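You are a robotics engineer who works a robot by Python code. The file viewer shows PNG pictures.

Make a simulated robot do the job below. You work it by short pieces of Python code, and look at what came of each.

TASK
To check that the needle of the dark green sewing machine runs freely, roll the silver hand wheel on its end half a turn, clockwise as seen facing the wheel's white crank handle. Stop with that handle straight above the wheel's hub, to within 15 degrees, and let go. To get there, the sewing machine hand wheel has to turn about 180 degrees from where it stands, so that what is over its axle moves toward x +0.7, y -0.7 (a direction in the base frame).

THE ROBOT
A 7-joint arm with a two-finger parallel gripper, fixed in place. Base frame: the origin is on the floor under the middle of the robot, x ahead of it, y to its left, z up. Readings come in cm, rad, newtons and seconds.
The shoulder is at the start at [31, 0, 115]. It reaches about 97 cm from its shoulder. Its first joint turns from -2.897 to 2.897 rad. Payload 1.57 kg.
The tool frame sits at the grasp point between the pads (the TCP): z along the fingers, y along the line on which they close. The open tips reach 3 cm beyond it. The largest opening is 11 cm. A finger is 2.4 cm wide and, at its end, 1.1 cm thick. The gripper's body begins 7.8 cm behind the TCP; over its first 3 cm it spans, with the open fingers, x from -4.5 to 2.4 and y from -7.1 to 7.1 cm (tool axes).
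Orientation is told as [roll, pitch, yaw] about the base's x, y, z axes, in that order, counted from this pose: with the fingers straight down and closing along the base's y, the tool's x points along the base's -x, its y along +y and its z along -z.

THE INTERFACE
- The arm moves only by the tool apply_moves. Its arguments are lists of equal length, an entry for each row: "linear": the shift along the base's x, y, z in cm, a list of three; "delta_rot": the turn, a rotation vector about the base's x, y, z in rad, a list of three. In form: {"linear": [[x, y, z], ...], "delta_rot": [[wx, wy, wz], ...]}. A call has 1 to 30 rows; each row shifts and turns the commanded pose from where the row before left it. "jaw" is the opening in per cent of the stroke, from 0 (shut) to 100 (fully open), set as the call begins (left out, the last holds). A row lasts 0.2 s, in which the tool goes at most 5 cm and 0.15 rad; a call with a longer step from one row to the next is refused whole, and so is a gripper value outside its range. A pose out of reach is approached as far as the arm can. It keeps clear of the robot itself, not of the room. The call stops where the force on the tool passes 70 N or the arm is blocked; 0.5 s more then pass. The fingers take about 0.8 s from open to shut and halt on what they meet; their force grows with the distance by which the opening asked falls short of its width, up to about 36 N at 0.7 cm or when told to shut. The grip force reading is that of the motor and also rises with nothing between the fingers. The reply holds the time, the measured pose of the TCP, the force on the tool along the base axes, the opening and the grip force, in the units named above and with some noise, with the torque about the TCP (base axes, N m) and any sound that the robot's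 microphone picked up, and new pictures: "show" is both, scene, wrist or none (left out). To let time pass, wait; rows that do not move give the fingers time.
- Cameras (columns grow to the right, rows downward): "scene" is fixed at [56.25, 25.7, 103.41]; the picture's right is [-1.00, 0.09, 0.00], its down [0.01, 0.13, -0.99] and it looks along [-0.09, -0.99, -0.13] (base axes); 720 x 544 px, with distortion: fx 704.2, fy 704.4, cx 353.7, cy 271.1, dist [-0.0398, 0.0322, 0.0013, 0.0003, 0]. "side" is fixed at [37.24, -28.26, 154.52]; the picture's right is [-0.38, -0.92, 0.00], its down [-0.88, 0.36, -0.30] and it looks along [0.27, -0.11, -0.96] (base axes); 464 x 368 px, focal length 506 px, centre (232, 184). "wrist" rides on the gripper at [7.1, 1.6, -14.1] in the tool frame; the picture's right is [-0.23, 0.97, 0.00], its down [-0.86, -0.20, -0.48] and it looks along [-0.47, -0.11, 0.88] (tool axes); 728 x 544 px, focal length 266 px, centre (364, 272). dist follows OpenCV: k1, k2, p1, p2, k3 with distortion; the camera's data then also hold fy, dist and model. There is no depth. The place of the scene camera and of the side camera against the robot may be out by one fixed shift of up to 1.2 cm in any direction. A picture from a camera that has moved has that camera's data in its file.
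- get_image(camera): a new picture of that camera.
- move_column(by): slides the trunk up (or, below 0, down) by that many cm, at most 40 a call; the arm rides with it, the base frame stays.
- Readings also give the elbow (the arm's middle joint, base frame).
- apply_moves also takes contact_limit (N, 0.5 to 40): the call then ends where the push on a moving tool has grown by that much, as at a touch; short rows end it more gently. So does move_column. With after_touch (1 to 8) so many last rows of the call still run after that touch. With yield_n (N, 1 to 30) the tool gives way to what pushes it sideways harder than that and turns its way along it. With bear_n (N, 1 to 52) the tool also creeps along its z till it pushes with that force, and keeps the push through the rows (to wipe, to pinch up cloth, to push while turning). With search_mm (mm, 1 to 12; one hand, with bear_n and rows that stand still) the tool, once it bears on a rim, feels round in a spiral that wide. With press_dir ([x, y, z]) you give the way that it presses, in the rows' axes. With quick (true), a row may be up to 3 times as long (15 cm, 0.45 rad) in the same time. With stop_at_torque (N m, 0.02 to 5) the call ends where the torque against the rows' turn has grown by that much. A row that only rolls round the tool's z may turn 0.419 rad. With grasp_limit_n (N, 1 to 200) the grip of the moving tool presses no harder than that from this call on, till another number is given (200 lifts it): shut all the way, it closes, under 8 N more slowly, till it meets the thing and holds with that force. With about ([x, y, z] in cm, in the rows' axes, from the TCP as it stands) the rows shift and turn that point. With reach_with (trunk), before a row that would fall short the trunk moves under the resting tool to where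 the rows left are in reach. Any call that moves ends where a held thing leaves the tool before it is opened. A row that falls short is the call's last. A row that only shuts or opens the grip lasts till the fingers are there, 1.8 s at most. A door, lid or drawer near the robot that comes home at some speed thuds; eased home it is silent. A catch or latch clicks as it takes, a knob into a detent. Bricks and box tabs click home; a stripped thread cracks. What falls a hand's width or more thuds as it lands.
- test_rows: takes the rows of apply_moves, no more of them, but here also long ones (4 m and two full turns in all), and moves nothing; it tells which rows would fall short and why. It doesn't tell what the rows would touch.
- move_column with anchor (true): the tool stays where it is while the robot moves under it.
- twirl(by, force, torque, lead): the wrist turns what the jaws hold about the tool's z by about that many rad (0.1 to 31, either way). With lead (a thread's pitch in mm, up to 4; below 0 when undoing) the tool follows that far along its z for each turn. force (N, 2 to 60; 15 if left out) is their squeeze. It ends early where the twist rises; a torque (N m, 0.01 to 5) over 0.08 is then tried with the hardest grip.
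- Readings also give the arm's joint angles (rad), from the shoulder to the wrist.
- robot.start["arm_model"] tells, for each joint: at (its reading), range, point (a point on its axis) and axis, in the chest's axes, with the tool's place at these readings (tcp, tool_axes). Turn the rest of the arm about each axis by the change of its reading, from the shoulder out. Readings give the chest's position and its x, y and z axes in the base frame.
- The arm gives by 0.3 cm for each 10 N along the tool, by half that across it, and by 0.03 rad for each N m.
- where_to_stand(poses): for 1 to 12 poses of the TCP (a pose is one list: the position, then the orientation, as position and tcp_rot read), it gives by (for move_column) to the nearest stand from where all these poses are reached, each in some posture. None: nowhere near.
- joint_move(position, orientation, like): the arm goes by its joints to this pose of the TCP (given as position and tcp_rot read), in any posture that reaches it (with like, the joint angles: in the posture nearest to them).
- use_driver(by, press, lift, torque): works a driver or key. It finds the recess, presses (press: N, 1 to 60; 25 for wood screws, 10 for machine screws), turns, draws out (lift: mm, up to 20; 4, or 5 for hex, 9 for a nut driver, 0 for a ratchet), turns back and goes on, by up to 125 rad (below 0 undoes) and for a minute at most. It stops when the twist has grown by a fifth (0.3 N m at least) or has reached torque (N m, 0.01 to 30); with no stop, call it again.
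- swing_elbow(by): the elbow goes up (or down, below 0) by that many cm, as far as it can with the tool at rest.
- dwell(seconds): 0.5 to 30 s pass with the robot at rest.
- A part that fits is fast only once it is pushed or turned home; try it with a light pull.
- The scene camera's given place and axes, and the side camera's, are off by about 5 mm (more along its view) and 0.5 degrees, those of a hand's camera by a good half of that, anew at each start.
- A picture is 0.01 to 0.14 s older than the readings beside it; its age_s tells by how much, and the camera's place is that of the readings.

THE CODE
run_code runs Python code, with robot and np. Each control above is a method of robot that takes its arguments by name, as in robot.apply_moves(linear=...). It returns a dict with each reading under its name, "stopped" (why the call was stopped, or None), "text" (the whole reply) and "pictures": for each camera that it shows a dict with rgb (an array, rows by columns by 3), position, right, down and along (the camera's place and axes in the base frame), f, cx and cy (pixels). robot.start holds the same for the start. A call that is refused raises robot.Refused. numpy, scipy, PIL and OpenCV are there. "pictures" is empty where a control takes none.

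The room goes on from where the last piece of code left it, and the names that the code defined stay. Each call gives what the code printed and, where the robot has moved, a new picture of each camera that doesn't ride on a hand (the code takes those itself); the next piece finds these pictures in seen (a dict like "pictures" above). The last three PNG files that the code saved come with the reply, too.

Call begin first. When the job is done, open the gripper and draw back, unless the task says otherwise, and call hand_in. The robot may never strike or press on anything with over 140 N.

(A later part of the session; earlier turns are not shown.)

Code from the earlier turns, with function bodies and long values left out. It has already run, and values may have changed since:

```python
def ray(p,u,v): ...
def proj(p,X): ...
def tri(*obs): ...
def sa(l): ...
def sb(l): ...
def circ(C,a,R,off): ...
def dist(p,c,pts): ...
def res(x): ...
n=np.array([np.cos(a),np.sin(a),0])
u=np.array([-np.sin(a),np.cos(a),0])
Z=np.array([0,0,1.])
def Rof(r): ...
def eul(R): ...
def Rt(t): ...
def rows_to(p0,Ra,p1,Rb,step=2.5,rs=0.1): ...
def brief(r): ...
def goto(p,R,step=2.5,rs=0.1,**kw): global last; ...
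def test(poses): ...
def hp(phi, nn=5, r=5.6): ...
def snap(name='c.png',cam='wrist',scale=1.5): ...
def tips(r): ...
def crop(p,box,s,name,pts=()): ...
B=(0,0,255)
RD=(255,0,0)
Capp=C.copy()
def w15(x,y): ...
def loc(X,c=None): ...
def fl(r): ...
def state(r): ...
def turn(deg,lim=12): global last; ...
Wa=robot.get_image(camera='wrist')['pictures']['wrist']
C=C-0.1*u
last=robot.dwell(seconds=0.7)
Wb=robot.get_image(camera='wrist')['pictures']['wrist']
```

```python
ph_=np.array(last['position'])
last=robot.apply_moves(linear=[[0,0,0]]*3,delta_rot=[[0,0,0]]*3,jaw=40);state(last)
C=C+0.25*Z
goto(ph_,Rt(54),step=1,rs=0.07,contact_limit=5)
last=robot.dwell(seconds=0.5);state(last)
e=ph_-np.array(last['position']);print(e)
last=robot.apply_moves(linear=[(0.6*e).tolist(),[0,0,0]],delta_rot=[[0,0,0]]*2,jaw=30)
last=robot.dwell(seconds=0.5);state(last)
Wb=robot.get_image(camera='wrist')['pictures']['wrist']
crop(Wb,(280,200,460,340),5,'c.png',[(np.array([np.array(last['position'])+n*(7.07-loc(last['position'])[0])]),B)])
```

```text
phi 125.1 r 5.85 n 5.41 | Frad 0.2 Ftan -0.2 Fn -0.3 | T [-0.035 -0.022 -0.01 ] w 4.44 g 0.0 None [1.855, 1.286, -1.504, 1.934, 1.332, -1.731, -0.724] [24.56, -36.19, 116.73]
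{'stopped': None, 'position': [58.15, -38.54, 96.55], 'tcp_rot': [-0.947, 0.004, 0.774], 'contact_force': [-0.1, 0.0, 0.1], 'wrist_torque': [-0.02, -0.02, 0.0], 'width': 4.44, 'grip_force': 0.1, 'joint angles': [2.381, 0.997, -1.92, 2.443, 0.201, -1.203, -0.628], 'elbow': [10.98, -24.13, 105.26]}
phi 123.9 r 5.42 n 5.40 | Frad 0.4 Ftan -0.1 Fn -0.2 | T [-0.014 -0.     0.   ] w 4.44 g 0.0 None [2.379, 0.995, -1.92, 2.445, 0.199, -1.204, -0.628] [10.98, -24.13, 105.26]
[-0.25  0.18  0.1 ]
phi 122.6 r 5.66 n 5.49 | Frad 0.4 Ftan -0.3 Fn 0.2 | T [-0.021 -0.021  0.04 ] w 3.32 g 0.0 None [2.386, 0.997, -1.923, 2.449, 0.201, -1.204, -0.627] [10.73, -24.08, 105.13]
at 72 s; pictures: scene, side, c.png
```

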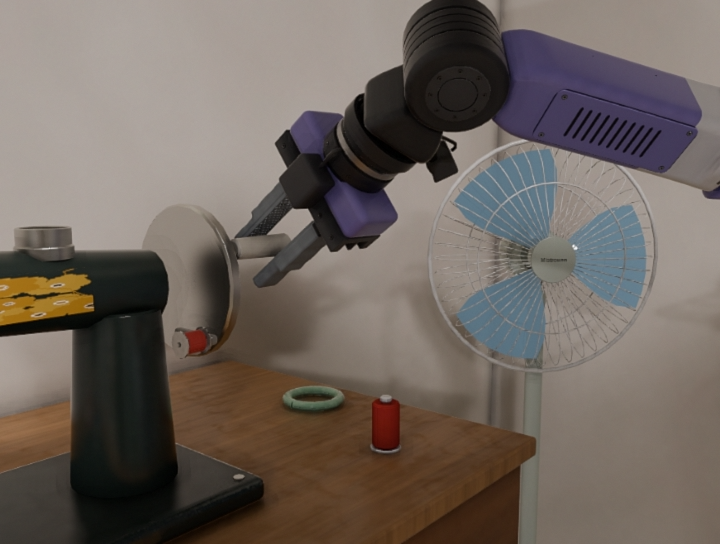

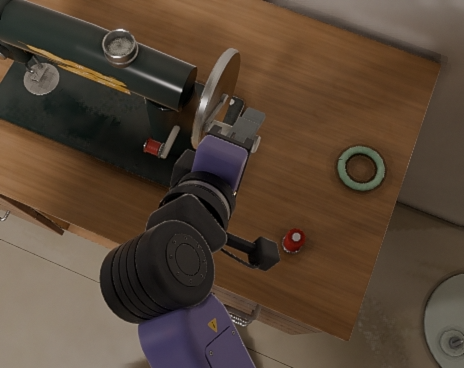

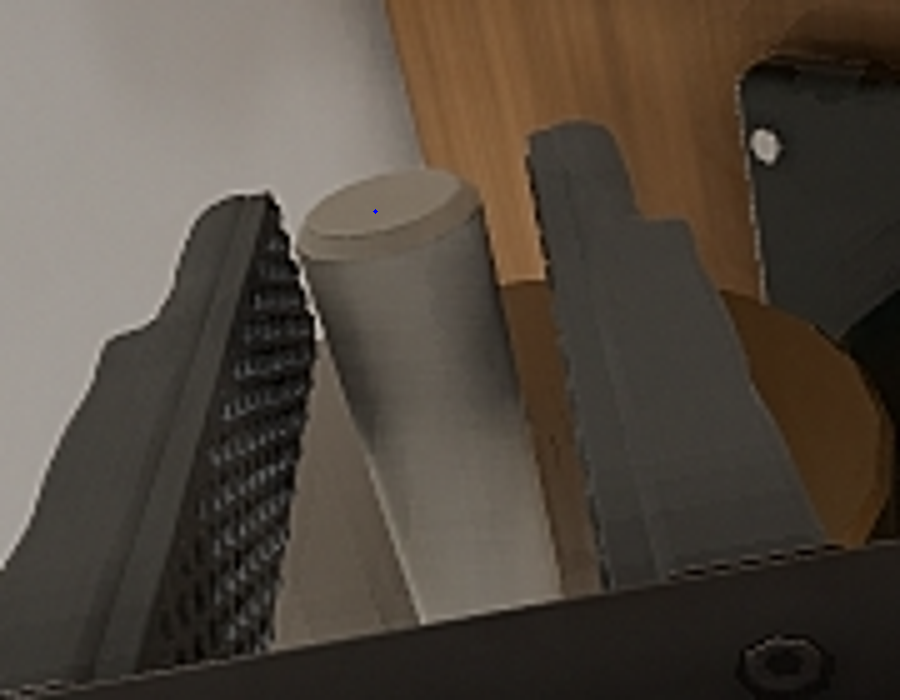

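```python
last=robot.apply_moves(linear=[[0,0,0]]*4,delta_rot=[[0,0,0]]*4,jaw=0,grasp_limit_n=15);state(last)
last=robot.dwell(seconds=0.7);ph,_=state(last)
for i in range(4):
    l=loc(last['position']);ph=np.degrees(np.arctan2(-l[1],-l[2]))%360
    if turn((180-ph)/(4-i)): break
Wb=robot.get_image(camera='wrist')['pictures']['wrist']
crop(Wb,(260,190,480,340),5,'c.png',[(np.array([np.array(last['position'])+n*(7.07-loc(last['position'])[0])]),B)])
```

```text
phi 123.1 r 5.75 n 5.47 | Frad 1.8 Ftan -1.1 Fn -0.4 | T [-0.022  0.092 -0.04 ] w 2.15 g 14.0 None [2.382, 0.997, -1.923, 2.45, 0.194, -1.21, -0.627] [10.73, -24.08, 105.13]
phi 123.1 r 5.75 n 5.47 | Frad 1.4 Ftan -0.4 Fn -0.1 | T [-0.     0.028 -0.05 ] w 2.15 g 14.1 None [2.382, 0.997, -1.923, 2.45, 0.194, -1.208, -0.627] [10.73, -24.08, 105.13]
phi 136.6 r 5.82 n 5.35 | Frad -0.1 Ftan -2.7 Fn -3.2 | T [-0.149  0.091 -0.1  ] w 2.15 g 13.5 None [2.187, 1.115, -1.7, 2.384, 0.592, -1.407, -0.62] [14.24, -30.03, 109.81]
phi 136.6 r 5.82 n 5.35 | Frad -0.2 Ftan -1.5 Fn -2.6 | T [-0.17   0.069 -0.02 ] w 2.15 g 13.7 None [2.187, 1.114, -1.7, 2.384, 0.59, -1.407, -0.62] [14.37, -29.68, 109.6]
phi 152.0 r 5.75 n 5.36 | Frad 0.8 Ftan -2.9 Fn -3.3 | T [-0.184  0.041 -0.01 ] w 2.14 g 13.7 None [2.019, 1.218, -1.545, 2.22, 0.942, -1.541, -0.651] [19.07, -33.94, 114.26]
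phi 152.0 r 5.76 n 5.36 | Frad 1.1 Ftan -2.5 Fn -3.1 | T [-0.163  0.034 -0.02 ] w 2.15 g 14.0 None [2.021, 1.218, -1.545, 2.22, 0.941, -1.541, -0.651] [18.74, -34.06, 114.2]
phi 166.0 r 5.82 n 5.37 | Frad -0.0 Ftan -1.9 Fn -2.8 | T [-0.17   0.041 -0.07 ] w 2.15 g 13.7 None [1.874, 1.292, -1.464, 1.997, 1.201, -1.653, -0.717] [23.72, -36.15, 116.98]
phi 166.0 r 5.82 n 5.37 | Frad 0.8 Ftan -2.3 Fn -2.5 | T [-0.12   0.006 -0.06 ] w 2.15 g 13.5 None [1.874, 1.292, -1.464, 1.997, 1.201, -1.653, -0.717] [23.72, -36.15, 116.98]
phi -178.8 r 5.84 n 5.32 | Frad 2.7 Ftan -2.0 Fn -2.6 | T [-0.127 -0.029  0.04 ] w 2.15 g 13.4 None [1.728, 1.354, -1.442, 1.723, 1.403, -1.766, -0.81] [28.78, -37.38, 119.21]
phi -178.9 r 5.84 n 5.31 | Frad 2.1 Ftan -1.5 Fn -4.2 | T [-0.099 -0.015 -0.01 ] w 2.15 g 13.8 None [1.728, 1.354, -1.442, 1.724, 1.403, -1.766, -0.81] [28.78, -37.38, 119.21]
at 82 s; pictures: scene, side, c.png
```

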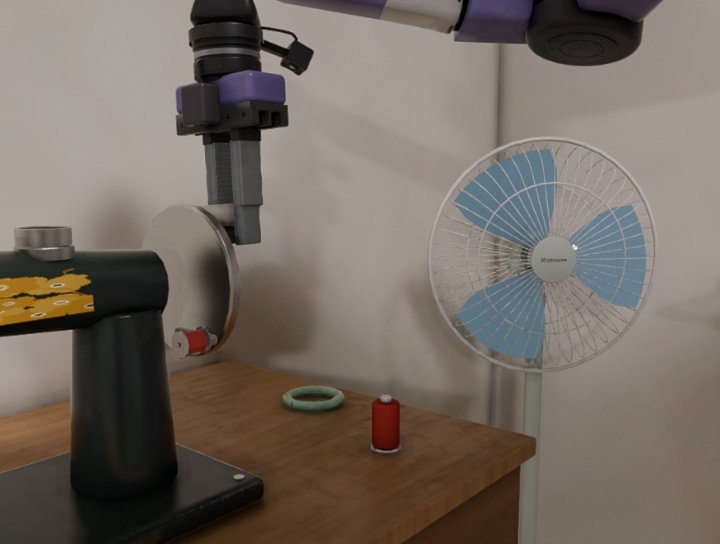

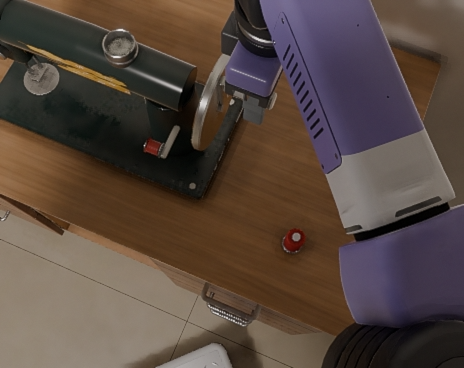

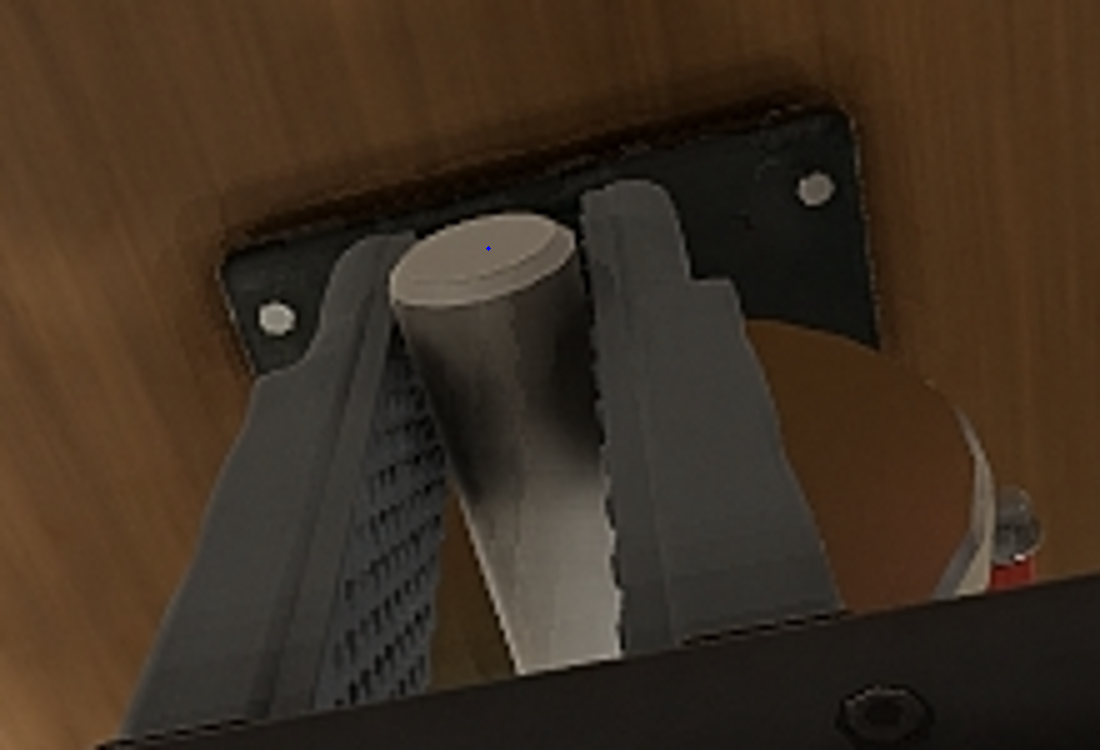

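```python
last=robot.apply_moves(linear=[[0,0,0]]*3,delta_rot=[[0,0,0]]*3,jaw=45);state(last)
last=robot.apply_moves(linear=[[0,0,0]]*3,delta_rot=[[0,0,0]]*3,jaw=100)
goto(C+13*n+7*Z,Rt(0),step=1.5,contact_limit=5)
goto(C+19*n+14*Z,Rt(0),step=1.5,contact_limit=5)
last=robot.dwell(seconds=4);brief(last)
Sf=robot.get_image(camera='scene')['pictures']['scene'];Df=robot.get_image(camera='side')['pictures']['side'];Wf=robot.get_image(camera='wrist')['pictures']['wrist']
def marks(c): return [(np.array([c+7.07*n+5.7*(np.cos(np.radians(d))*Z+np.sin(np.radians(d))*u)]),B if d==0 else RD) for d in (-15,0,15)]
crop(Sf,(120,180,340,400),4,'a.png',marks(Capp))
crop(Df,(120,20,320,220),4,'b.png',marks(Capp))
crop(Wf,(280,220,480,350),5,'c.png',marks(C))
```

```text
phi 179.8 r 5.91 n 5.41 | Frad -1.3 Ftan -0.1 Fn 0.3 | T [-0.028  0.014 -0.01 ] w 4.97 g 0.0 None [1.735, 1.353, -1.442, 1.735, 1.396, -1.763, -0.805] [28.52, -37.63, 119.1]
{'stopped': None, 'position': [56.09, -47.17, 100.29], 'tcp_rot': [-0.004, 0.005, 0.774], 'contact_force': [0.1, -0.4, 0.1], 'wrist_torque': [0.04, 0.0, 0.0], 'width': 11.0, 'grip_force': 0.0, 'joint angles': [1.866, 1.403, -1.466, 1.7, 1.41, -1.695, -0.958], 'elbow': [23.8, -37.29, 120.86]}
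{'stopped': None, 'position': [51.36, -51.29, 107.81], 'tcp_rot': [0.003, -0.004, 0.773], 'contact_force': [-0.5, -0.4, 0.4], 'wrist_torque': [0.01, 0.02, -0.02], 'width': 11.0, 'grip_force': 0.1, 'joint angles': [1.932, 1.559, -1.395, 1.609, 1.567, -1.747, -1.096], 'elbow': [21.11, -36.77, 126.32]}
{'stopped': None, 'position': [51.36, -51.28, 107.78], 'tcp_rot': [0.003, -0.004, 0.773], 'contact_force': [0.3, -1.1, 0.3], 'wrist_torque': [-0.02, 0.02, -0.01], 'width': 11.0, 'grip_force': 0.1, 'joint angles': [1.932, 1.557, -1.396, 1.609, 1.567, -1.747, -1.096], 'elbow': [21.11, -36.77, 126.32]}
at 97 s; pictures: scene, side, a.png, b.png, c.png
```

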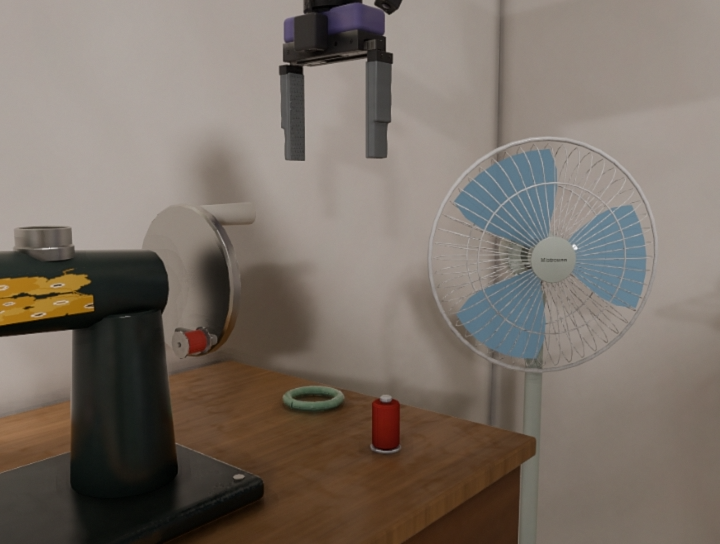

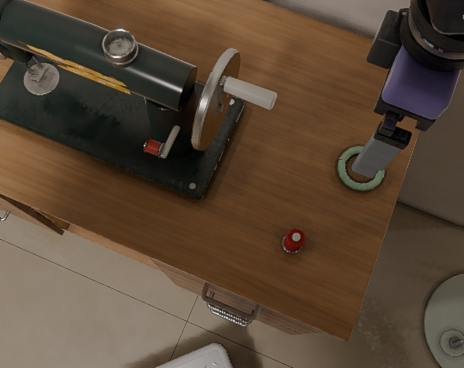

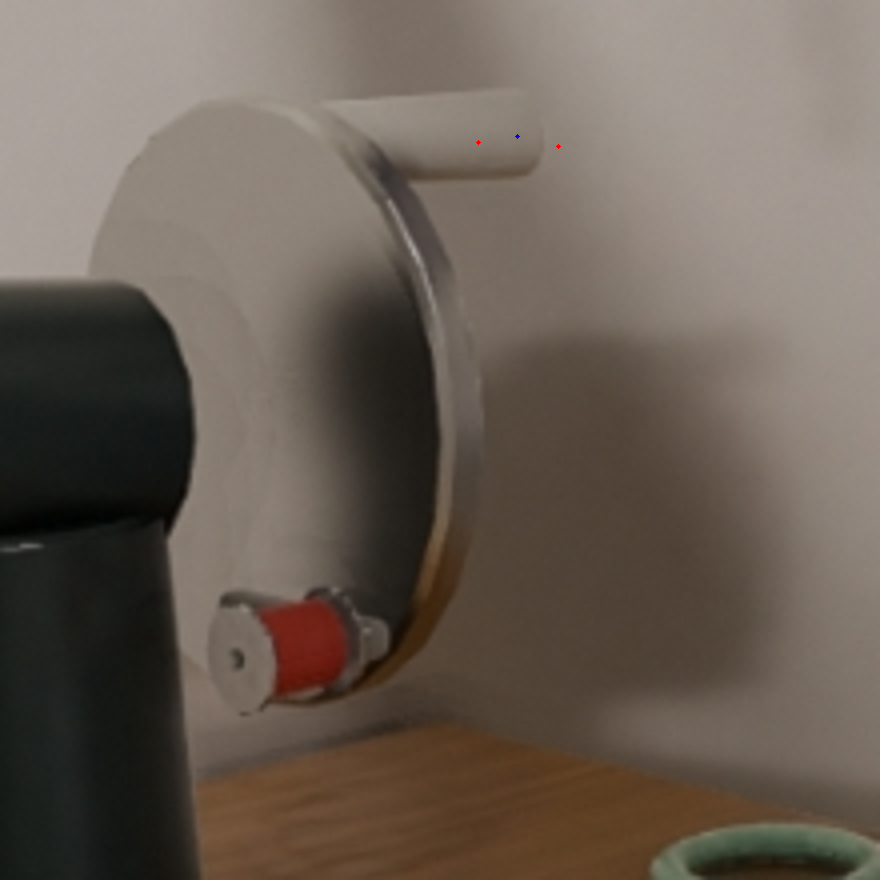

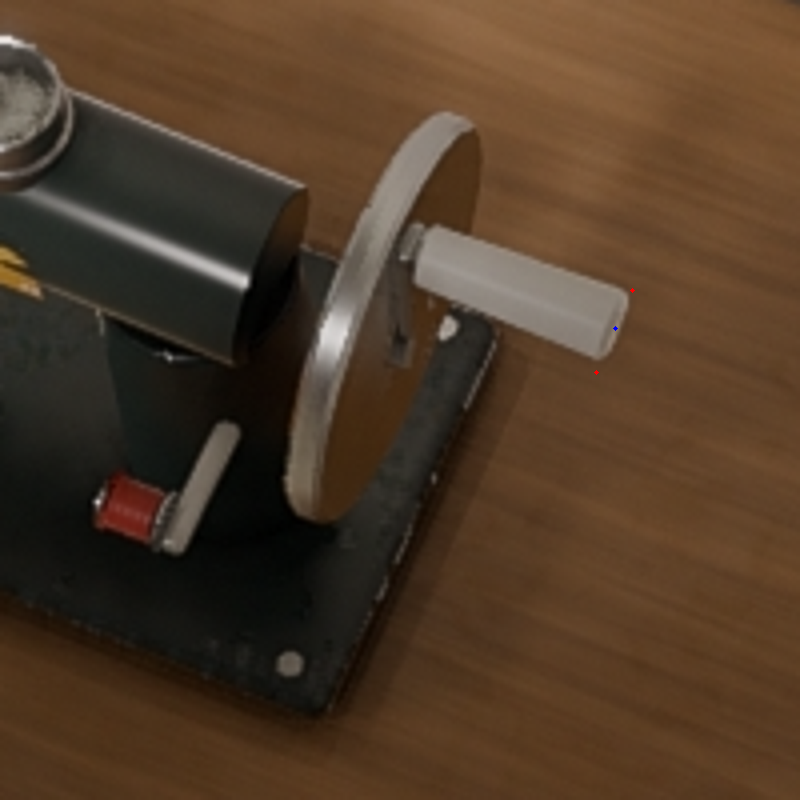

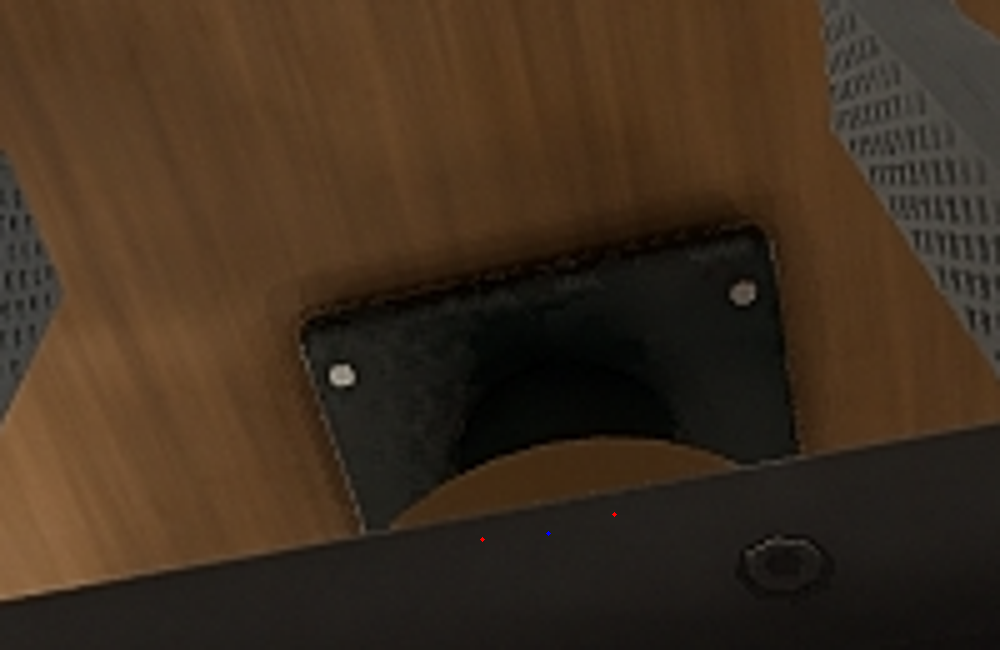

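Request:
hand_in()

```text
Handed in.
```

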